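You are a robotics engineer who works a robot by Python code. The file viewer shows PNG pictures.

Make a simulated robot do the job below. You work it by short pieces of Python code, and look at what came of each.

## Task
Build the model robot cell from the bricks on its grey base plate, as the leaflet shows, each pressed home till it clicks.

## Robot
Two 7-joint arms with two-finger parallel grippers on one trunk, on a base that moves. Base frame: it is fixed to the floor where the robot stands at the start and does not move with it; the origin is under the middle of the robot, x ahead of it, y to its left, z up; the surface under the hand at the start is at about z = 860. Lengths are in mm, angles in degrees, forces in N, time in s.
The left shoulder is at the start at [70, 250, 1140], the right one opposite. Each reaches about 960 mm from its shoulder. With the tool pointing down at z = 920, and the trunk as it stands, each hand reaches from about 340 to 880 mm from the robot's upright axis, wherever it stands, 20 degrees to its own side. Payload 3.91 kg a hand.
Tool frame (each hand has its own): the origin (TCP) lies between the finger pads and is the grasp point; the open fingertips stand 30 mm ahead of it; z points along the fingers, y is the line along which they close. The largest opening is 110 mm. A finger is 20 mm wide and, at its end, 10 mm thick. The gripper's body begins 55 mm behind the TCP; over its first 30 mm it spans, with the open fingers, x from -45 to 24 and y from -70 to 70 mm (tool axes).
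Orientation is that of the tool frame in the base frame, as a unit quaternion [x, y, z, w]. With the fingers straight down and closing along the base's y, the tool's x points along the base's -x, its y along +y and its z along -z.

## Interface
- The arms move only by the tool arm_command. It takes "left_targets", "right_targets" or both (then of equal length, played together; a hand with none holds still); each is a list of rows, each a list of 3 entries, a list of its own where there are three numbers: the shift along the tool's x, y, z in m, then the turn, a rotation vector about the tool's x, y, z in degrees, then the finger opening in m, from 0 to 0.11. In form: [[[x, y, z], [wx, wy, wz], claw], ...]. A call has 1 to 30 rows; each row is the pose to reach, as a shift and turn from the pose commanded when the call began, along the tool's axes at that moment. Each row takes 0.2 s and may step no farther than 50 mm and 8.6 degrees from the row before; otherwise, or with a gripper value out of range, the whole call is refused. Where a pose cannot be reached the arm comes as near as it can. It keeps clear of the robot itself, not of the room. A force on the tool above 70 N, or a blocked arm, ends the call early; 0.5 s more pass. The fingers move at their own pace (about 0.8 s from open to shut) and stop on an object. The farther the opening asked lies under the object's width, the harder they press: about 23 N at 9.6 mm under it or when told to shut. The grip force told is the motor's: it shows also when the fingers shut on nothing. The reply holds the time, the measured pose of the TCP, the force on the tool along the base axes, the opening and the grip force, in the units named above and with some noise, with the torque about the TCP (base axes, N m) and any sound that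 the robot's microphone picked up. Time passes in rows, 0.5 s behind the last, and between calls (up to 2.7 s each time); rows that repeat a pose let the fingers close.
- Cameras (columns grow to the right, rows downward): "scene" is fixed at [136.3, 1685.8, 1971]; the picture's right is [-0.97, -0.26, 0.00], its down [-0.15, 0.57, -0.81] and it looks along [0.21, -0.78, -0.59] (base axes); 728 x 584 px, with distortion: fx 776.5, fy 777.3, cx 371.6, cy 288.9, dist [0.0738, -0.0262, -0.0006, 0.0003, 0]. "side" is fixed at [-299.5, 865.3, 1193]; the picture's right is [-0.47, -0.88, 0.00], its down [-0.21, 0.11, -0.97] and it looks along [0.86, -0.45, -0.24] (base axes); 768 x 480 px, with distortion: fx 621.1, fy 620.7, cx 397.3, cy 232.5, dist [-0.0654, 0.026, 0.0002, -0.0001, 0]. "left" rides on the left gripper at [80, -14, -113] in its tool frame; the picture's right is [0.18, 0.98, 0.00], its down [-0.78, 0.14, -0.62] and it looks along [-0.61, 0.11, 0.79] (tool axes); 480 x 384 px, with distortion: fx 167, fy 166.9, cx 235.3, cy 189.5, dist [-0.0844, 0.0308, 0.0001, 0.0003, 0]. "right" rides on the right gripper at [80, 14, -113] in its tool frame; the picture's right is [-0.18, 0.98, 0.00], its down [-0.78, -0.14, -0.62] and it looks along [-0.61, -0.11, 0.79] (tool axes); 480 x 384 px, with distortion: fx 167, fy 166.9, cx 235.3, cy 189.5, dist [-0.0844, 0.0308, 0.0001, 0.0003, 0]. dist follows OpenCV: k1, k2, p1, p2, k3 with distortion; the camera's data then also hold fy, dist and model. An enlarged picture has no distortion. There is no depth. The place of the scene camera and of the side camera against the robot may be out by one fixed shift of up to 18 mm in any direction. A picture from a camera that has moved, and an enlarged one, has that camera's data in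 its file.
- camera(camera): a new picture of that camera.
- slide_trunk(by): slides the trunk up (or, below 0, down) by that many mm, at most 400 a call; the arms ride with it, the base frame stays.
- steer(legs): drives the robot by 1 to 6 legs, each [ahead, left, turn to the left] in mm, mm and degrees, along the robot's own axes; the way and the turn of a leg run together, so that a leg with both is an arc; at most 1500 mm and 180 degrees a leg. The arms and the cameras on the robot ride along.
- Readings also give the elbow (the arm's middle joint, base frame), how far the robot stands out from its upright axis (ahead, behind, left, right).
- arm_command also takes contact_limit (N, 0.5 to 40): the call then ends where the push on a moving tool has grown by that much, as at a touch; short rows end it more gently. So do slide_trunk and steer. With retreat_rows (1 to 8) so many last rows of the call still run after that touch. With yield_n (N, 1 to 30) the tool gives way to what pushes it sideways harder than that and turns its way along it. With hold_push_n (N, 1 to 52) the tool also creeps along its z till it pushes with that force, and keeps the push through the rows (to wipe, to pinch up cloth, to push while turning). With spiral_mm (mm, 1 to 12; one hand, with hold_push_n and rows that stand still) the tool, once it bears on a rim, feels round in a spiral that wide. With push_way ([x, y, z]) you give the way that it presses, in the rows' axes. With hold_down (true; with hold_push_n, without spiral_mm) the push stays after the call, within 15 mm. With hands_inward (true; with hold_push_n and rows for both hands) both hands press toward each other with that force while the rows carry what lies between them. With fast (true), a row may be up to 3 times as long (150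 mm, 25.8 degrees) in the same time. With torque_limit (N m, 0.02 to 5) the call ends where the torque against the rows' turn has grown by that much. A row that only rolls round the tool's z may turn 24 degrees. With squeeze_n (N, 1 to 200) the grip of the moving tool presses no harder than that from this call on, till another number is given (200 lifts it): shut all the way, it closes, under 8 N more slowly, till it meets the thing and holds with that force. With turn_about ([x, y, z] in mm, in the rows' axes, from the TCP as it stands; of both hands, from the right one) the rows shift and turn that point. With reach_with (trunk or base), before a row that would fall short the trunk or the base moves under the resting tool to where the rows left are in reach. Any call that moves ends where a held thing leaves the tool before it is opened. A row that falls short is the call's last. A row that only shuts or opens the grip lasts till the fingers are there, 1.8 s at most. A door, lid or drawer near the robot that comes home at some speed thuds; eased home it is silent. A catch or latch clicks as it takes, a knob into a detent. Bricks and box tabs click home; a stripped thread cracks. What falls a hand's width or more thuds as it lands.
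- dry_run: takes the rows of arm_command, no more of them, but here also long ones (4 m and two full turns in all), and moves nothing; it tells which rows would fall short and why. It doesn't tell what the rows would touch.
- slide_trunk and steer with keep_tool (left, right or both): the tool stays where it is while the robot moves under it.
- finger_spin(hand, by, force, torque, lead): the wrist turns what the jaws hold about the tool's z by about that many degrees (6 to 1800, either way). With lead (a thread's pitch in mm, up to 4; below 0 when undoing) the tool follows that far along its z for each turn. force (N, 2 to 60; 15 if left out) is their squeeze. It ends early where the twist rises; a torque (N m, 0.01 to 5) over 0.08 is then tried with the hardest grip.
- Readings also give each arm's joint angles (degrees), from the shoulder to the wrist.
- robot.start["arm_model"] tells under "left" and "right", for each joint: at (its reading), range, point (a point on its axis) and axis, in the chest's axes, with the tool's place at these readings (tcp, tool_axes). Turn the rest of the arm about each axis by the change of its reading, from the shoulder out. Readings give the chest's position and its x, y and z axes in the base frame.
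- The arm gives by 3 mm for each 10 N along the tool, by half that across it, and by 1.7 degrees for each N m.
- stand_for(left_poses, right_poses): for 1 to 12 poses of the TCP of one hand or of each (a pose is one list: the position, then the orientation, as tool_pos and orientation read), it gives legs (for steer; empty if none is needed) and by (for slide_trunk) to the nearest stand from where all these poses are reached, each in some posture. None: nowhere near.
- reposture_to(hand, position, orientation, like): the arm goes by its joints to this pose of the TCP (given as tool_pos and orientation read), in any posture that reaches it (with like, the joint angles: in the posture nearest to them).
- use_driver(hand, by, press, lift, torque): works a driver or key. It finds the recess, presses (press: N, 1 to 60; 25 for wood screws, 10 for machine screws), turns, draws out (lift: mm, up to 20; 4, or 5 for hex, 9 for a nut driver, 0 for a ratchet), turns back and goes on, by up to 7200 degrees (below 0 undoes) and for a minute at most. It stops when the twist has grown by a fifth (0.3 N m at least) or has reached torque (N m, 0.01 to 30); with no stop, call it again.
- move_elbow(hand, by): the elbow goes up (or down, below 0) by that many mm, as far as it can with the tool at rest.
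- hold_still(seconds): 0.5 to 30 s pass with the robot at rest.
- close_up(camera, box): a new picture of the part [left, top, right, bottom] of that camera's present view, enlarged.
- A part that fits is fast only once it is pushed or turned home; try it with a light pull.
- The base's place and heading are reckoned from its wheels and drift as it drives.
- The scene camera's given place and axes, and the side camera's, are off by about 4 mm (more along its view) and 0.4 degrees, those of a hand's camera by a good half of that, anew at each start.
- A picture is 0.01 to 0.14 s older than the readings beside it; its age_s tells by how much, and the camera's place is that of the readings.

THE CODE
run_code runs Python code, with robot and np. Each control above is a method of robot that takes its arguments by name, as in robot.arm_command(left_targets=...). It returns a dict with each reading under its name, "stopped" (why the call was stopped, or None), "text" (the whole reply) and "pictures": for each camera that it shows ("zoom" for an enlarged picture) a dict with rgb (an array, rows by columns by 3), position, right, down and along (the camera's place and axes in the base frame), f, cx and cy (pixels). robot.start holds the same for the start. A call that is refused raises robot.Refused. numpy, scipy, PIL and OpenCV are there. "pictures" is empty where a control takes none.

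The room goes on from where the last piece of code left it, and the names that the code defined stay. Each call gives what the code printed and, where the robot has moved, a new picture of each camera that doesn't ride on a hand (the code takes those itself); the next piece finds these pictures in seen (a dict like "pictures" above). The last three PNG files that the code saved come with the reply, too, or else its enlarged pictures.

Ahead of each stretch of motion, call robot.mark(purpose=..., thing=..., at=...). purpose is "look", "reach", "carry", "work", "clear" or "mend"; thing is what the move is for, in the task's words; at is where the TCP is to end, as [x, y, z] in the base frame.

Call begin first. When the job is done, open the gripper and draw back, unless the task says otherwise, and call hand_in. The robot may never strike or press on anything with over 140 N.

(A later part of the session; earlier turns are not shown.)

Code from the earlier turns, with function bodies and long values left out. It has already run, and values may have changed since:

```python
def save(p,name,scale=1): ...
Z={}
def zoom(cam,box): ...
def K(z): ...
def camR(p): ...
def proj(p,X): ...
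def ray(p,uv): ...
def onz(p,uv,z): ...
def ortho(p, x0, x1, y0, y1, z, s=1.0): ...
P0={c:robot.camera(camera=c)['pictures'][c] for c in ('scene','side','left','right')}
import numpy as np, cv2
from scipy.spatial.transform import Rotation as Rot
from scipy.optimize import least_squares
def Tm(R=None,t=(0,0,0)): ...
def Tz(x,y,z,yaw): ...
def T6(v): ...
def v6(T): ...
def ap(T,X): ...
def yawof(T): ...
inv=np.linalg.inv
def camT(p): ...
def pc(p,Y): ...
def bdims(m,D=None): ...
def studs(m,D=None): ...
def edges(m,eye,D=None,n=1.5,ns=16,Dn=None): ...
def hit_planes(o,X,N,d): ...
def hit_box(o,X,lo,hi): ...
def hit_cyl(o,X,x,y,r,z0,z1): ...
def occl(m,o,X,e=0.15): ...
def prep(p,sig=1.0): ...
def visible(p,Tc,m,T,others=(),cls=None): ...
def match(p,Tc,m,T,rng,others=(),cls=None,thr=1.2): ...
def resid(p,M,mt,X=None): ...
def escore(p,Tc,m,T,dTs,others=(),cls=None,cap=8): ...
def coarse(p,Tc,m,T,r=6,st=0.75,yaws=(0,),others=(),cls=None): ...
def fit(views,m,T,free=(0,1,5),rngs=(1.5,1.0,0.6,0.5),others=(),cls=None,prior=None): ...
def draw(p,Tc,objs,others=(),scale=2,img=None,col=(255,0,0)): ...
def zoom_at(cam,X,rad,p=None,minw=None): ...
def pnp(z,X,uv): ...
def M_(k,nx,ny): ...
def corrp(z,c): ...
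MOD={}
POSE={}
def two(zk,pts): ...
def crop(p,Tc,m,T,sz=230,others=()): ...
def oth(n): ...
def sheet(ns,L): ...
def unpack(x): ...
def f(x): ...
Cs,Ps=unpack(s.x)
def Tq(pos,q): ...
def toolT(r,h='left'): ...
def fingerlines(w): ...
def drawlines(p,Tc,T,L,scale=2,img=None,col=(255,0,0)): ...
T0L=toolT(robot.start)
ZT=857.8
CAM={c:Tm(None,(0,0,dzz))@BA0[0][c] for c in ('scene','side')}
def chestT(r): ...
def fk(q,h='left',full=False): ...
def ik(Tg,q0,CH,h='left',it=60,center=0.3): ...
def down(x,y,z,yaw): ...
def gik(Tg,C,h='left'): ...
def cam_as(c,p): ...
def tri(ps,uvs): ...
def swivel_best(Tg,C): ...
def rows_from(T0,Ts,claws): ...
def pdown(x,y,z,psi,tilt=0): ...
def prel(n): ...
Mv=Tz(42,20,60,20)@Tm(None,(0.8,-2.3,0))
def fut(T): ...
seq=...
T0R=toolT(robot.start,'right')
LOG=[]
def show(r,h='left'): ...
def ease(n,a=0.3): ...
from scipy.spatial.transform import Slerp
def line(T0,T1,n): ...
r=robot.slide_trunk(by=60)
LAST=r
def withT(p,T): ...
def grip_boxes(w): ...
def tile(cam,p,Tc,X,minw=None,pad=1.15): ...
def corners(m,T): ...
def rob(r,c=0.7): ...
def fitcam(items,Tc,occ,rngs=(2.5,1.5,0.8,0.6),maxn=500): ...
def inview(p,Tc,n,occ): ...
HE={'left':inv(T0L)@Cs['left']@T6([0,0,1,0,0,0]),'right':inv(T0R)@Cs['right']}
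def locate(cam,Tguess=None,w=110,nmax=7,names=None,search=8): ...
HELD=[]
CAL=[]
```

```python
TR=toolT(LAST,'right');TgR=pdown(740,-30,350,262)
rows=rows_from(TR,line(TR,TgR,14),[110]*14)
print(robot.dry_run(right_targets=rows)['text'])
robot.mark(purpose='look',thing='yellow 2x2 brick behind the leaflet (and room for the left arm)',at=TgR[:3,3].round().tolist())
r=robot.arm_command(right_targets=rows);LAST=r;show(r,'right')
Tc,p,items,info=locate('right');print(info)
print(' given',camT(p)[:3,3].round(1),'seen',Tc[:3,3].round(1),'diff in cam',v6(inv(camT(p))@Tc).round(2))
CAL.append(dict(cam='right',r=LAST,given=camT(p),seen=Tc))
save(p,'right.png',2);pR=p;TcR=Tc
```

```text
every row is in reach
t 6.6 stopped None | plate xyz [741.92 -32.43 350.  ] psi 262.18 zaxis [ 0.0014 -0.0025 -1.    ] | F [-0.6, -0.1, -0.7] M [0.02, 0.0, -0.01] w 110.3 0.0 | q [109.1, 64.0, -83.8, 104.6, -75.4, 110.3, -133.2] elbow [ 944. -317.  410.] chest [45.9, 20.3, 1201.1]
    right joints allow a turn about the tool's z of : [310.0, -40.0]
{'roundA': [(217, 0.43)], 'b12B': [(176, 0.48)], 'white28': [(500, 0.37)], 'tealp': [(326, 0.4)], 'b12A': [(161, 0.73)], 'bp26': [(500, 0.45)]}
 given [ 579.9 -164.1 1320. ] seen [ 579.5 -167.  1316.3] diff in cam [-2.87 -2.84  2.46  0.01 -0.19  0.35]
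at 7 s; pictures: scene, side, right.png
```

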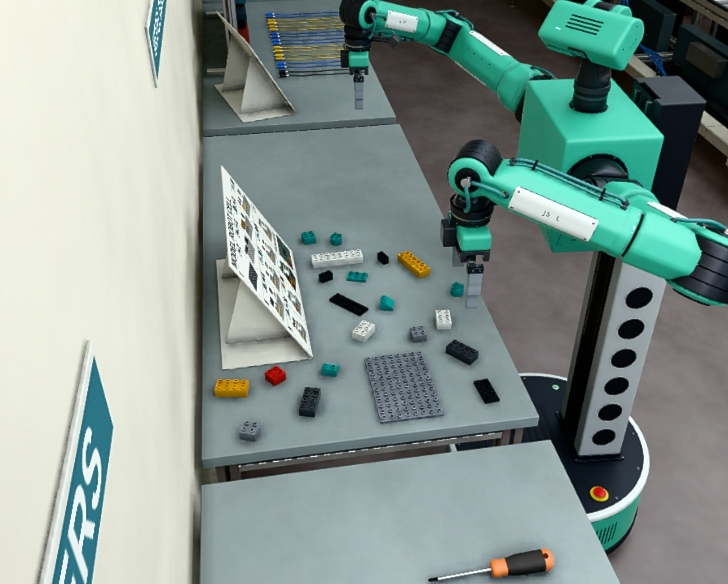

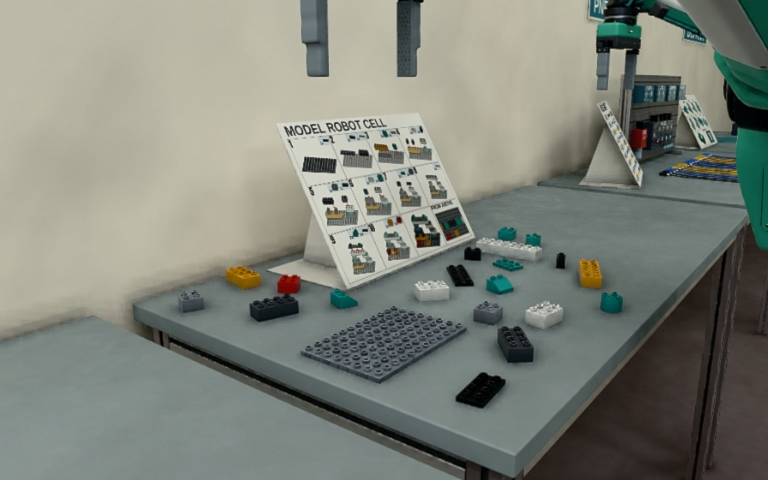

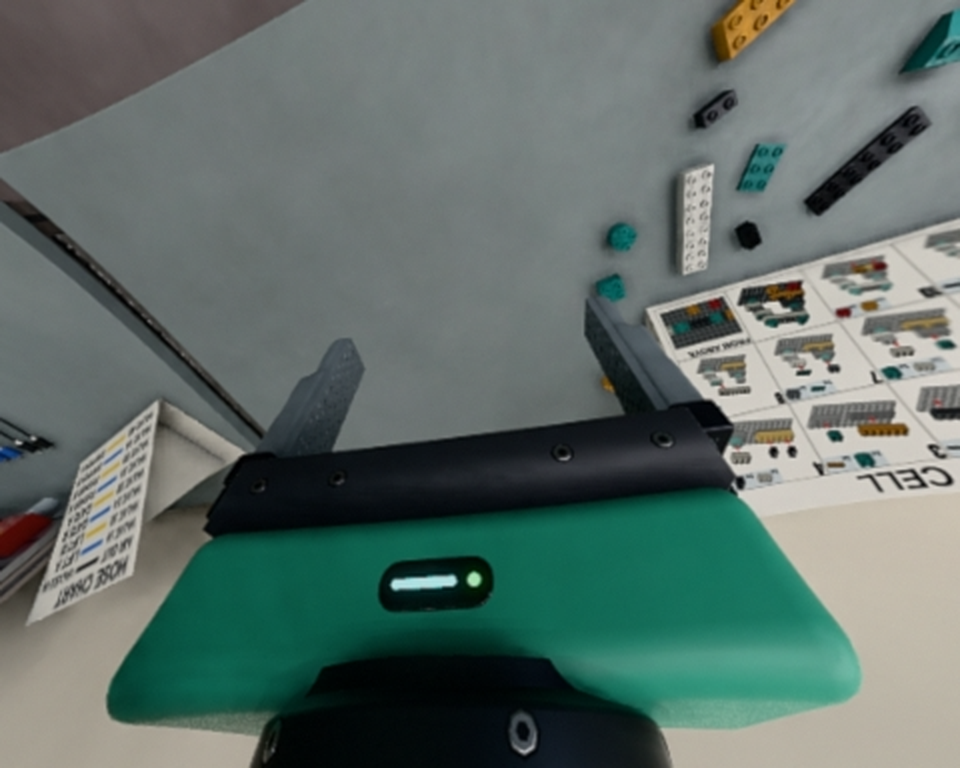

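```python
z=zoom('right',[264,160,344,224]);save(z,'z1.png',2);Z['y']=z
print(ap(inv(POSE['base']),onz(withT(pR,TcR),[[303.5,192]],ZT+10)))
```

```text
[[608.7020092  306.36732609  10.        ]]
at 7 s; pictures: z1.png
```

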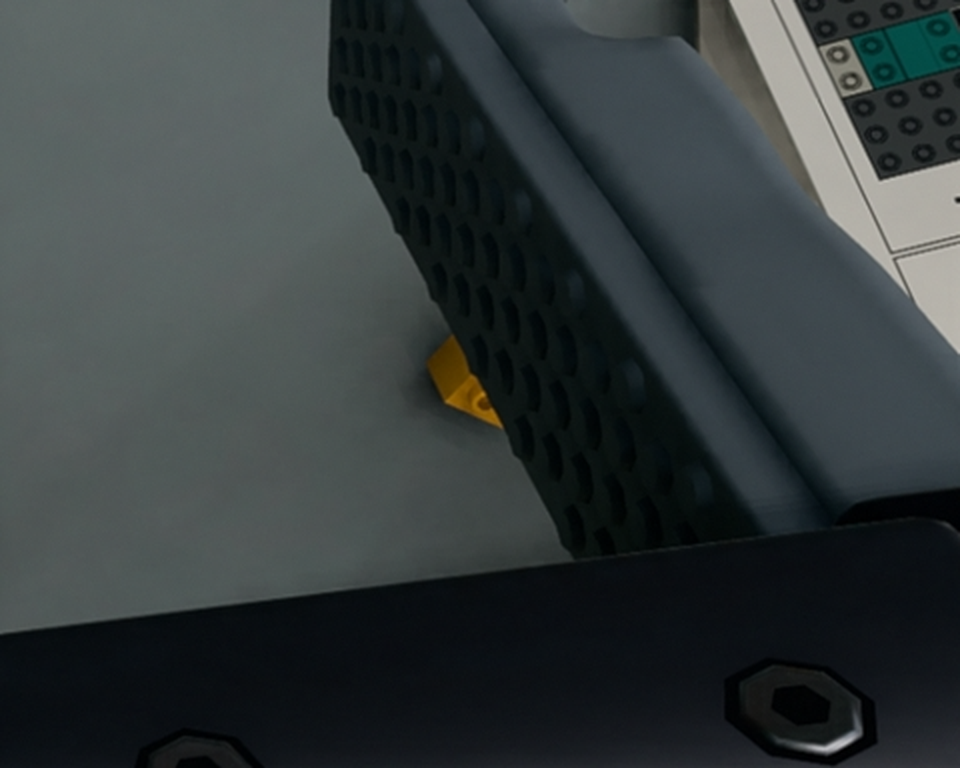

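```python
CH=chestT(LAST)
x,y,yw=prel('bp26');Th=pdown(x,y,115,yw+360)
qg,e,mg=ik(Th,[85,45,-92,100,85,-80,0],CH,center=0.15);print(qg.round(1),e,mg)
qa=np.array(LAST['left_joint angles'])
for s in np.linspace(0,1,11):
    T,pts,_=fk(qa+(qg-qa)*s,full=True);P=inv(POSE['base'])@CH
    print(round(s,1),(P@T)[:3,3].round(0),(P@T)[:3,2].round(2),'elbow',ap(P,pts[3]).round(0))
for yaw in (120,180,270): print(yaw,ik(pdown(0,0,50,yaw),qg,CH,center=0.15)[0].round(0))
```

```text
[ 91.   27.5 -97.1  97.1  90.1 -83.2  25.5] 1.3923737144427707e-13 31.751999965970313
0.0 [-125.  -79.  374.] [-0.  0. -1.] elbow [-298. -391.  464.]
0.1 [-141.  -67.  326.] [ 0.13  0.   -0.99] elbow [-311. -392.  408.]
0.2 [-136.  -49.  276.] [ 0.25 -0.   -0.97] elbow [-315. -377.  354.]
0.3 [-108.  -24.  229.] [ 0.34 -0.03 -0.94] elbow [-309. -349.  307.]
0.4 [-61.   3. 190.] [ 0.4  -0.06 -0.91] elbow [-293. -309.  269.]
0.5 [  1.  27. 161.] [ 0.43 -0.1  -0.9 ] elbow [-268. -261.  245.]
0.6 [ 70.  46. 142.] [ 0.41 -0.14 -0.9 ] elbow [-236. -209.  237.]
0.7 [141.  58. 131.] [ 0.36 -0.16 -0.92] elbow [-197. -158.  244.]
0.8 [205.  62. 124.] [ 0.27 -0.15 -0.95] elbow [-153. -113.  267.]
0.9 [257.  64. 119.] [ 0.14 -0.1  -0.98] elbow [-105.  -76.  303.]
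1.0 [294.  68. 115.] [ 0.  0. -1.] elbow [-55. -51. 348.]
120 [ 80.  69. -95. 115.  81. -79. -98.]
180 [ 80.  69. -94. 115.  81. -79. -39.]
270 [ 79.  69. -94. 115.  81. -79.  51.]
at 7 s; pictures: none, as the robot has not moved
```

```python
robot.mark(purpose='reach',thing='black 2x6 plate',at=pdown(x,y,37,yw)[:3,3].round().tolist())
r=robot.reposture_to(hand='left',position=Th[:3,3].tolist(),orientation=Rot.from_matrix(Th[:3,:3]).as_quat().tolist(),like=qg.tolist());LAST=r;show(r)
CMD={'left':Th.copy()}
Tc,p,items,info=locate('left');print(info)
def calrec(cam,Tc,p):
    CAL.append(dict(cam=cam,r=LAST,given=camT(p),seen=Tc,cmd=CMD.get(cam,np.eye(4)).copy()))
    print(' seen-given (cam axes)',v6(inv(camT(p))@Tc).round(2),' cmd->given',v6(inv(CMD[cam])@camT(p)).round(2),' cmd->seen',v6(inv(CMD[cam])@Tc).round(2),' read->given',v6(inv(toolT(LAST,cam))@camT(p)).round(2),' fk->seen',v6(inv(chestT(LAST)@fk(LAST[cam+'_joint angles'],cam))@Tc).round(2))
calrec('left',Tc,p)
save(p,'left.png',2)
```

```text
t 11.4 stopped None | plate xyz [293.31  67.04 113.7 ] psi 221.39 zaxis [-0.0024 -0.0032 -1.    ] | F [-0.9, -0.9, 0.3] M [0.02, 0.01, 0.02] w 109.9 0.1 | q [92.4, 27.6, -98.4, 98.0, 91.0, -82.7, 26.3] elbow [-56. -50. 353.] chest [49.1, 19.4, 1198.3]
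{'slopeB': [(215, 0.52)], 'whiteA': [(342, 0.46)], 'bp26': [(500, 0.48)], 'b12B': [(175, 0.57)], 'red': [(211, 0.52)]}
 seen-given (cam axes) [-1.91  2.04 -3.48  0.09  0.    0.06]  cmd->given [  81.48  -14.49 -112.8   -31.5   -26.14   76.61]  cmd->seen [  81.64  -16.46 -116.8   -31.44  -26.06   76.68]  read->given [  80.92  -13.67 -113.77  -31.68  -26.31   76.63]  fk->seen [  81.63  -13.62 -116.49  -31.4   -26.5    76.63]
at 11 s; pictures: scene, side, left.png
```

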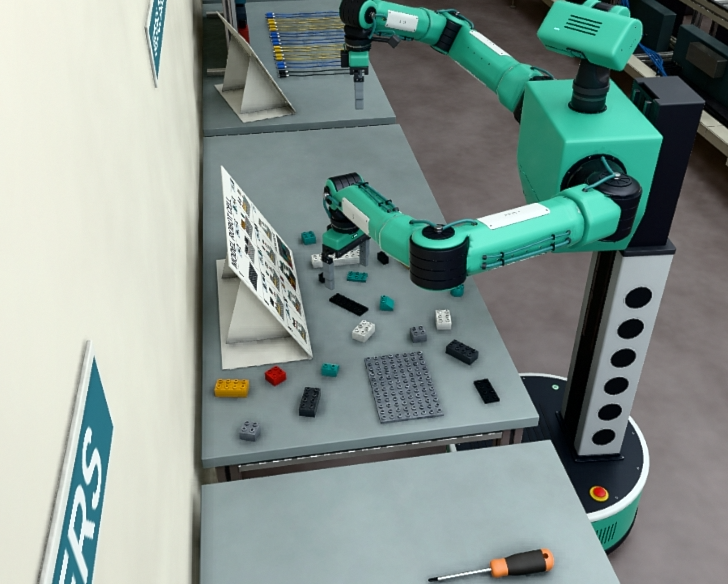

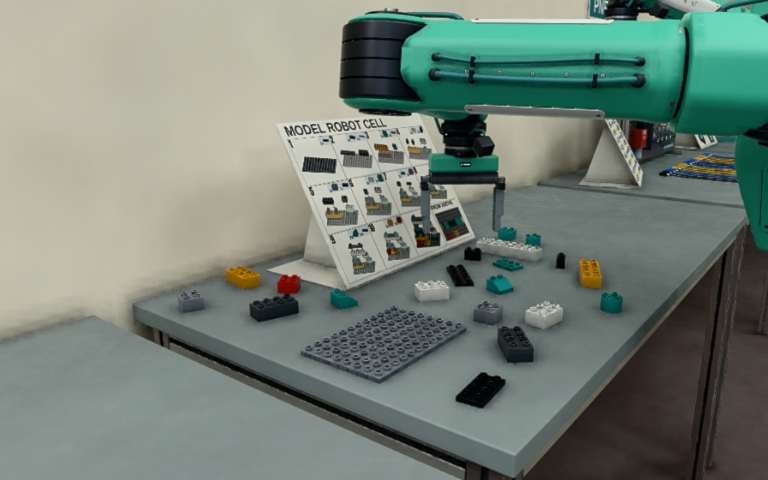

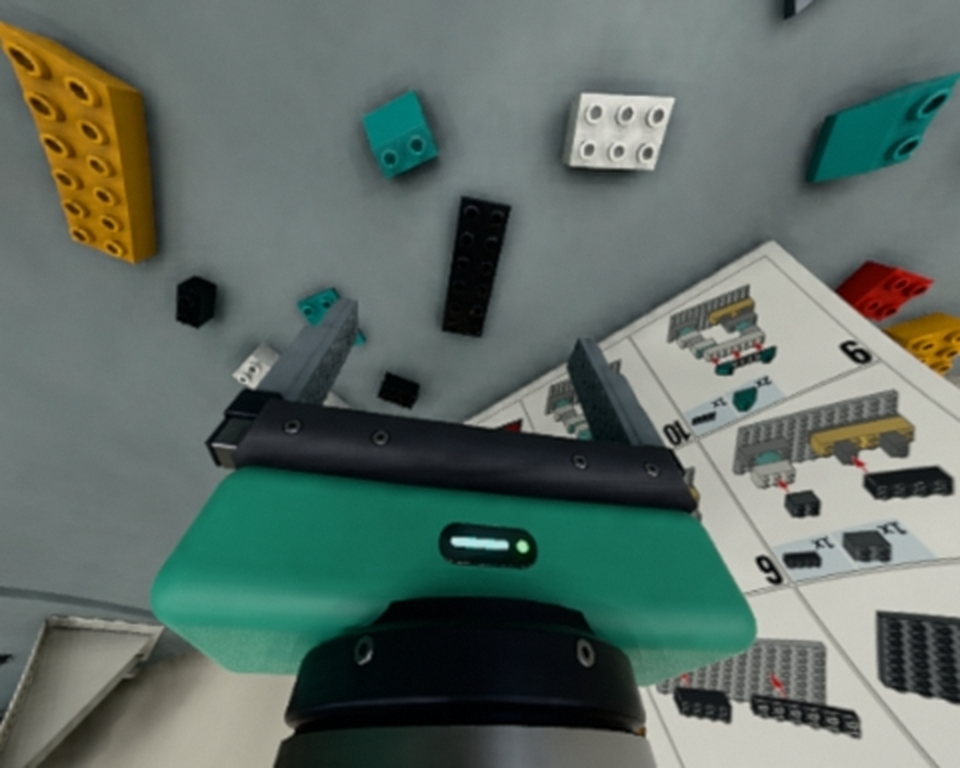

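```python
TcH=Tc
Xf=ap(Th,[[x_,y_,z_] for x_ in(-12,12) for y_ in(-70,70) for z_ in(-30,32)])
Z['g1']=tile('side',P0['side'],CAM['side'],Xf);Z['g2']=tile('scene',P0['scene'],CAM['scene'],Xf)
save(drawlines(Z['g1'],CAM['side'],Th,fingerlines(109.9),scale=2.5),'z1.png')
save(drawlines(Z['g2'],CAM['scene'],Th,fingerlines(109.9),scale=2.5),'z2.png')
```

```text
at 11 s; pictures: z1.png, z2.png
```

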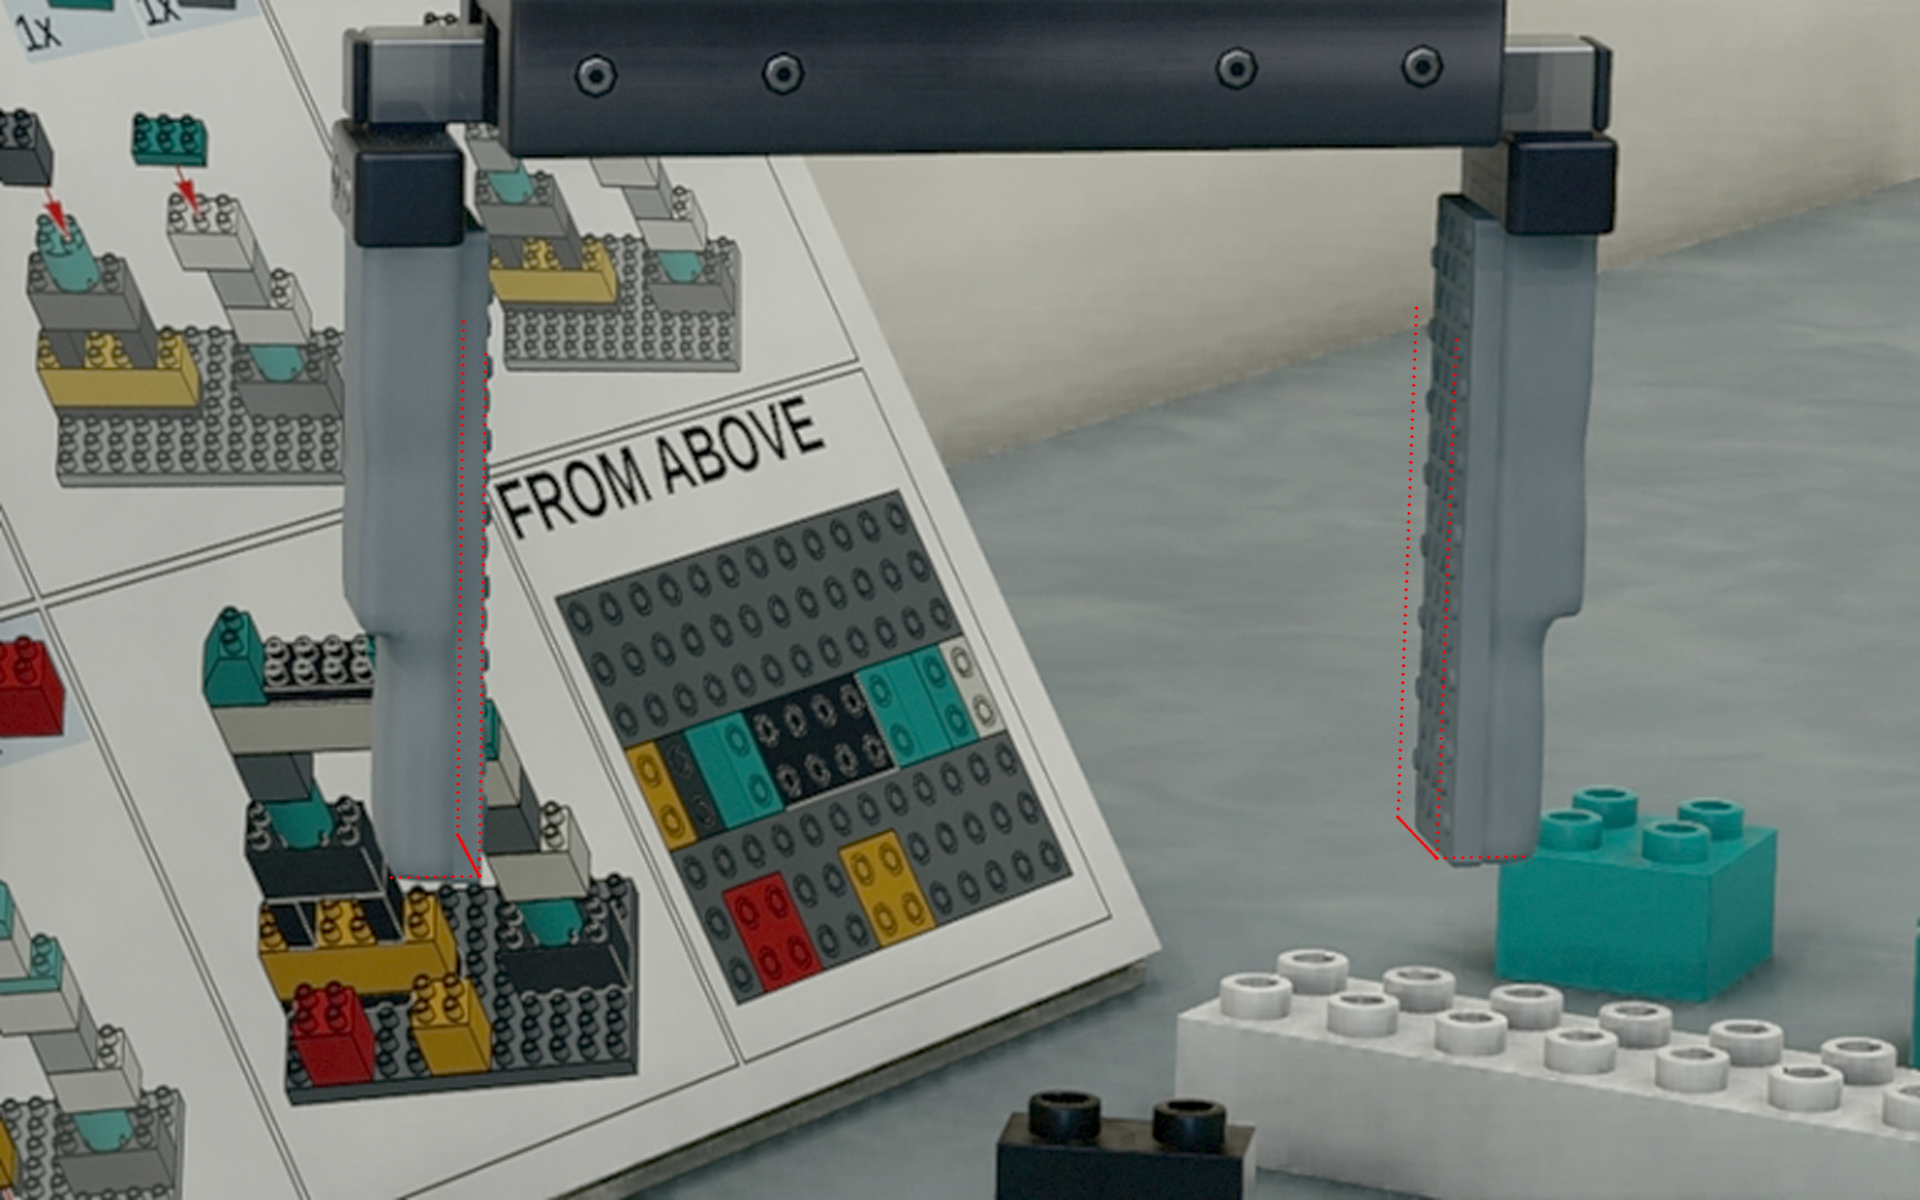

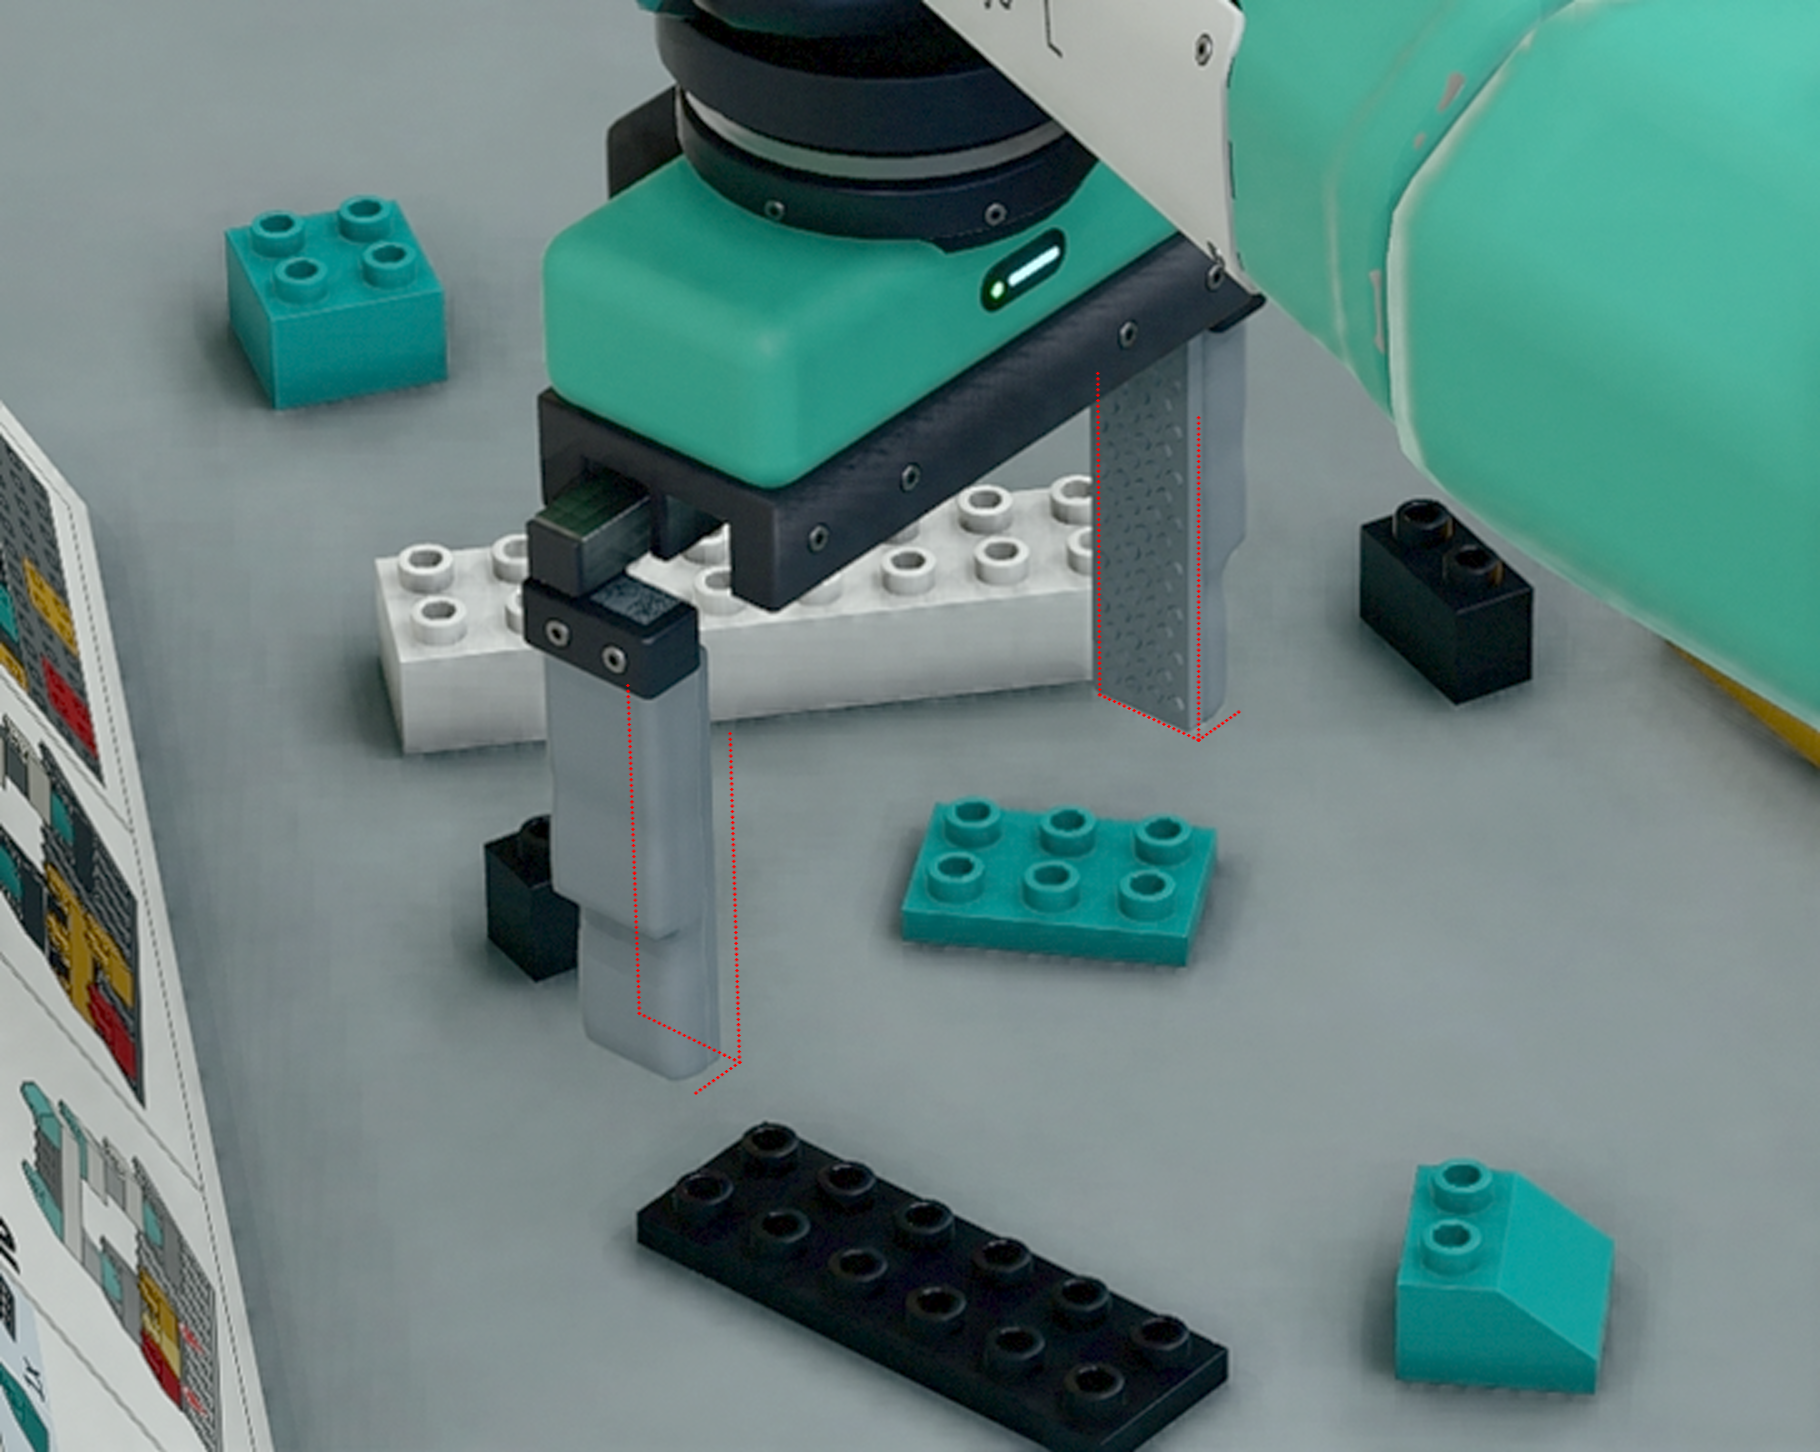

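```python
def px(uv,s): return (np.array(uv,float)+.5)/s-.5
obs=[]
for k,uv in enumerate([(595,75),(783,73),(1237,68),(1421,66)]): obs.append((Z['g1'],CAM['side'],('s',k),px(uv,2.5),0.5))
for k,uv in enumerate([(818,538),(910,476),(1128,333),(1214,275)]): obs.append((Z['g2'],CAM['scene'],('s',k),px(uv,2.5),0.5))
for k,uv in enumerate([(1029,520),(865,501),(426,448),(227,424)]): obs.append((Z['f3'],TcH,('s',k),px(uv,2.5),0.7))
obs+=[(Z['g1'],CAM['side'],('c',1,-1),px((1452,865),2.5),.7),(Z['g1'],CAM['side'],('c',-1,-1),px((1416,826),2.5),.9),(Z['g1'],CAM['side'],('c',1,1),px((480,882),2.5),.7),
(Z['g2'],CAM['scene'],('c',1,-1),px((1187,733),2.5),.9),(Z['g2'],CAM['scene'],('c',-1,-1),px((1092,690),2.5),.9),
(Z['fl'],TcH,('c',1,-1),px((674,131),2),1),(Z['fl'],TcH,('c',-1,-1),px((680,319),2),1),(Z['fr'],TcH,('c',1,1),px((268,161),2),1),(Z['fr'],TcH,('c',-1,1),px((194,322),2),1)]
def feat(k,g):
    if k[0]=='s': return [g[0],[g[1],g[2],-g[2],-g[1]][k[1]],g[3]]
    return [k[1]*g[4],k[2]*(54.95+g[5]),30]
def f(x):
    T=Th@T6(x[:6]);r=[]
    for p,Tc,k,uv,s in obs: r+=list((pc(p,ap(inv(Tc)@T,[feat(k,x[6:])]))[0]-uv)/s)
    return np.r_[r,x[3:6]/0.2]
s=least_squares(f,np.r_[np.zeros(6),24,46,25,-62,9.5,0.7]);print(s.x.round(2),s.fun.round(1))
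Ttrue=Th@T6(s.x[:6]);HE['left']=inv(Ttrue)@TcH;print(v6(HE['left']).round(2));GF=s.x[6:].copy()
print('tool in plate frame',v6(inv(POSE['base'])@Ttrue)[:3].round(2),'cmd',v6(inv(POSE['base'])@Th)[:3].round(2))
for c in CAL:
    if c['cam']=='left':
        Tt=c['seen']@inv(HE['left']);print('true-read',(Tt[:3,3]-toolT(c['r'])[:3,3]).round(2),'true-given-based',(Tt[:3,3]-ap(c['given']@inv(Tm(HE['left'][:3,:3],(80.5,-14,-113))),[0,0,0])).round(2))
```

```text
[-3.790e+00 -1.710e+00  1.870e+00 -1.000e-01  3.000e-02  4.000e-02
  2.278e+01  4.609e+01  2.531e+01 -6.445e+01  9.680e+00  1.080e+00] [ 0.3 -0.2 -0.3 -0.2 -0.2 -0.1  0.9 -0.   0.3  0.1  0.2  1.3  0.   0.8
  0.9  1.2 -0.3  1.  -0.1  0.6  0.1  0.8  0.5  1.  -0.5  0.2 -1.1 -0.
 -0.5 -0.   0.9  0.   0.7 -0.3 -0.3  0.6 -0.5  0.2 -0.9 -0.8  0.4  0.
 -0.5  0.2  0.2]
[  85.49  -14.61 -118.64  -31.39  -26.13   76.6 ]
tool in plate frame [297.49  69.56 113.13] cmd [293.52  68.34 115.  ]
true-read [ 4.82 -2.19  1.61] true-given-based [ 3.75 -0.57  0.14]
true-read [ 4.05 -2.72 -0.57] true-given-based [ 3.7  -3.12 -1.78]
at 11 s; pictures: none, as the robot has not moved
```

```python
PB=lambda: POSE['base']
def pl(T): 
    P=inv(POSE['base'])@T;return 'xyz %s psi %.2f z-axis %s'%(P[:3,3].round(2),yawof(P)%360,np.degrees(P[:2,2]).round(2))
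def rpl(T):
    P=inv(POSE['base'])@T;return 'xyz %s rpy %s'%(P[:3,3].round(2),Rot.from_matrix(P[:3,:3]).as_euler('xyz',degrees=True).round(2))
TRUE={'left':Ttrue};CLAW={'left':110,'right':110}
def tocmd(T,h='left'):
    """command pose for a wanted true pose, by the last seen offset (shift in the room, turn at the tool)"""
    C,Tt=CMD[h],TRUE[h]
    return Tm(T[:3,:3]@Tt[:3,:3].T@C[:3,:3],T[:3,3]+C[:3,3]-Tt[:3,3])
def send(Ts,claws,h='left',dry=True,**kw):
    """Ts: command poses"""
    global LAST
    rows=rows_from(CMD[h],Ts,claws)
    if dry:
        d=robot.dry_run(**{h+'_targets':rows})['text']
        if 'every row is in reach' not in d: raise RuntimeError(d)
    r=robot.arm_command(**{h+'_targets':rows},**kw);LAST=r;LOG.append((h,Ts[-1],claws[-1],kw,{k:v for k,v in r.items() if k!='pictures'}))
    off=inv(CMD[h])@TRUE[h];d=TRUE[h][:3,3]-CMD[h][:3,3]
    CMD[h]=Ts[-1].copy();TRUE[h]=Tm(CMD[h][:3,:3]@off[:3,:3],CMD[h][:3,3]+d);CLAW[h]=claws[-1]
    show(r,h);return r
OBS=[]
def look(h='left',names=None,search=4,nmax=6,rec=True):
    global VIEW
    Tc,p,items,info=locate(h,TRUE[h]@HE[h],w=LAST[h+'_grip_width'],names=names,search=search,nmax=nmax)
    T=Tc@inv(HE[h]);print('seen tool',pl(T),'| expected',pl(TRUE[h]),info)
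    G=camT(p)@inv(NOM[h]);print('   cmd',pl(CMD[h]),'| given',pl(G))
    TRUE[h]=T;VIEW=(Tc,p,items)
    if rec: OBS.append(dict(h=h,cmd=CMD[h].copy(),true=T.copy(),given=G,r={k:v for k,v in LAST.items() if k!='pictures'}))
    return T
NOM={'left':Tm(inv(Th)[:3,:3]@camT(p)[:3,:3],(80.4,-14,-113))}
x,y,yw=prel('bp26');Tg=pdown(x,y,37.8,yw)
n=7;Ts=line(CMD['left'],tocmd(Tg),n)
r=send(Ts,list(np.linspace(110,40,6)[1:])+[40,40])
look();save(VIEW[1],'left.png',2)
Xf=ap(Tg,[[x_,y_,z_] for x_ in(-12,12) for y_ in(-40,40) for z_ in(0,36)])
z=tile('side',P0['side'],CAM['side'],Xf);save(drawlines(z,CAM['side'],TRUE['left'],fingerlines(42),scale=2),'z1.png')
```

```text
t 13.2 stopped None | plate xyz [289.22  67.52  38.9 ] psi 221.5 zaxis [ 0.0012  0.0016 -1.    ] | F [0.4, 1.2, 0.1] M [0.06, 0.02, 0.01] w 40.2 0.0 | q [86.8, 27.3, -101.9, 96.7, 85.2, -76.9, 26.4] elbow [-54. -50. 317.] chest [48.7, 19.2, 1199.1]
    left joints allow a turn about the tool's z of : [190.0, -150.0]
seen tool xyz [293.5   68.08  38.08] psi 221.27 z-axis [0.16 0.28] | expected xyz [293.52  68.34  37.8 ] psi 221.33 z-axis [-0.  0.] {'slopeB': [(211, 0.47)], 'whiteA': [(338, 0.49)], 'b12B': [(172, 0.71)]}
   cmd xyz [289.54  67.12  39.67] psi 221.38 z-axis [ 0.09 -0.05] | given xyz [289.93  65.7   39.31] psi 221.32 z-axis [0.31 0.12]
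at 13 s; pictures: scene, side, left.png, z1.png
```

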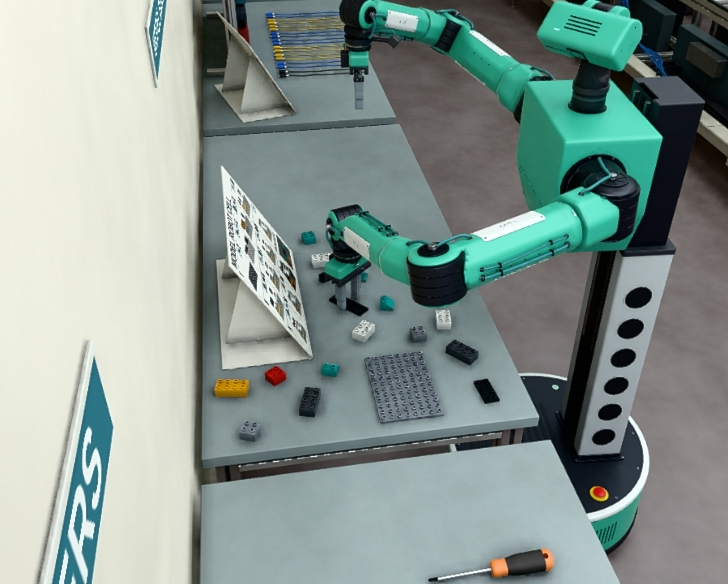

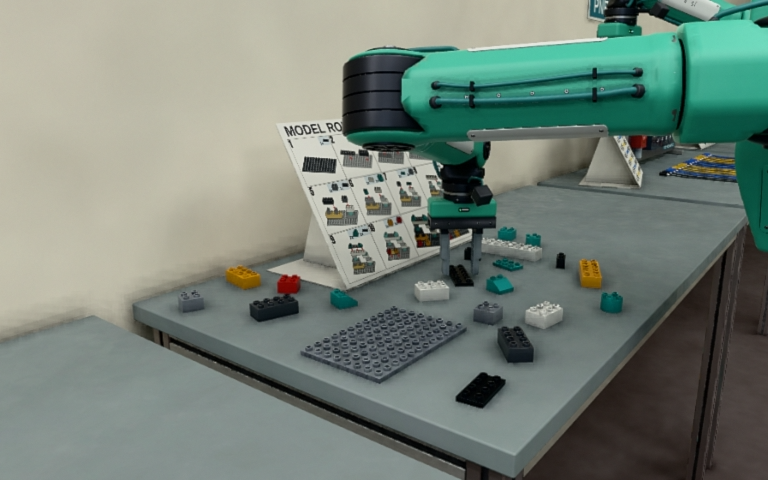

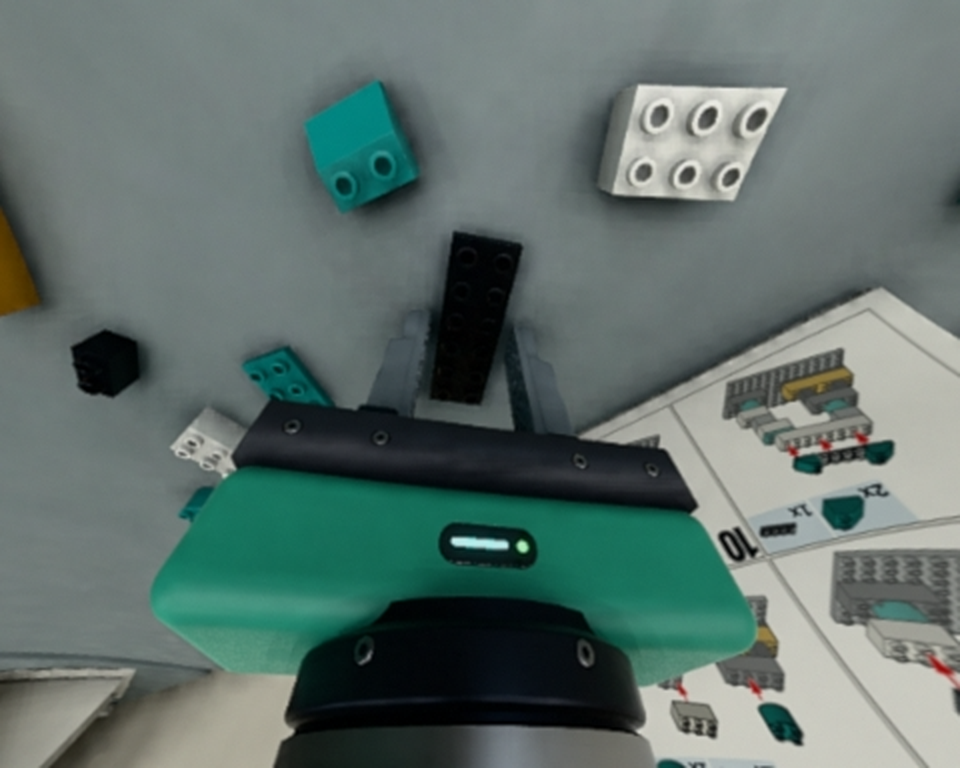

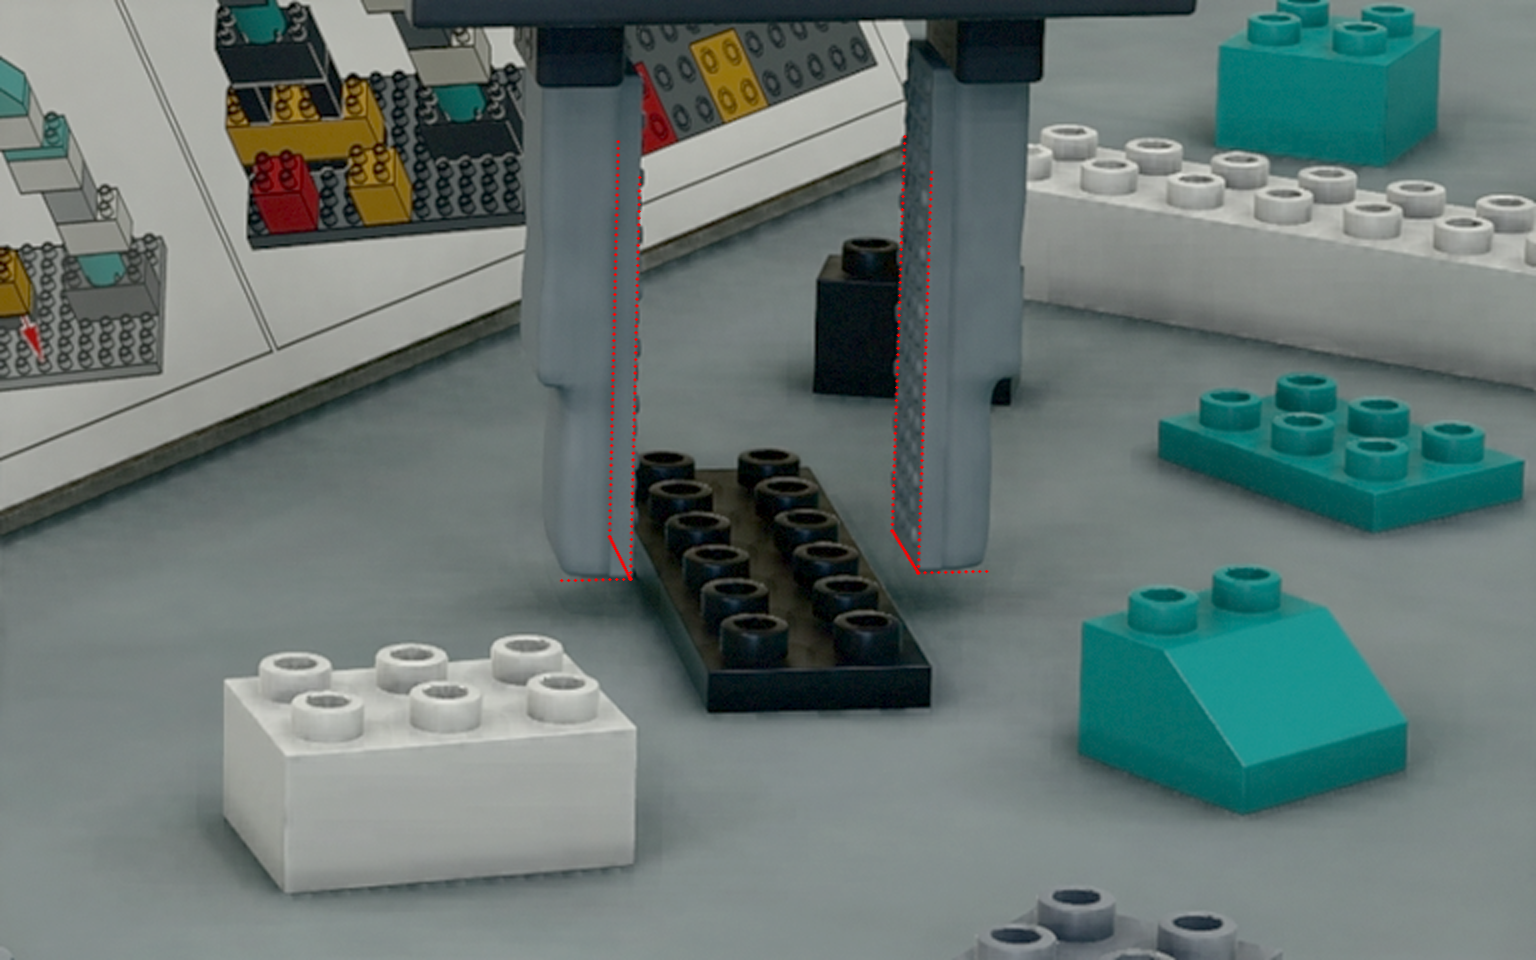

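```python
Tg=pdown(x,y,36.9,yw);Tc_=tocmd(Tg)
r=send([Tc_]*5,[34,26,19,19,19])
look(names=['slopeB','whiteA','b12B'])
Xf=ap(Tg,[[x_,y_,z_] for x_ in(-12,12) for y_ in(-40,40) for z_ in(0,36)])
z=tile('side',P0['side'],CAM['side'],Xf);save(draw(z,CAM['side'],[(MOD['bp26'],POSE['bp26'])],img=drawlines(z,CAM['side'],TRUE['left'],fingerlines(r['left_grip_width']+2),scale=2),col=(0,255,0)),'z1.png')
z=tile('left',VIEW[1],VIEW[0],corners(MOD['bp26'],POSE['bp26']));save(draw(z,VIEW[0],[(MOD['bp26'],POSE['bp26'])],scale=2.5),'z2.png')
```

```text
t 14.4 stopped None | plate xyz [291.1   67.52  37.7 ] psi 221.39 zaxis [ 0.   -0.01 -1.  ] | F [0.0, -0.6, 3.2] M [-0.03, 0.02, -0.01] w 24.8 13.5 | q [86.6, 27.1, -101.8, 96.0, 85.8, -77.2, 25.9] elbow [-52. -50. 315.] chest [48.4, 19.1, 1199.1]
    left_mean force : [0.16, 0.0, 1.36]
    right_mean force : [-0.14, -0.15, 0.09]
    left joints allow a turn about the tool's z of : [190.0, -150.0]
seen tool xyz [293.85  68.69  37.2 ] psi 221.33 z-axis [ 0.05 -0.35] | expected xyz [293.52  68.34  36.9 ] psi 221.33 z-axis [-0. -0.] {'slopeB': [(211, 0.45)], 'whiteA': [(340, 0.5)], 'b12B': [(168, 0.71)]}
   cmd xyz [289.56  67.38  38.48] psi 221.44 z-axis [-0.06 -0.33] | given xyz [290.58  66.57  38.41] psi 221.45 z-axis [ 0.03 -0.47]
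at 14 s; pictures: scene, side, z1.png, z2.png
```

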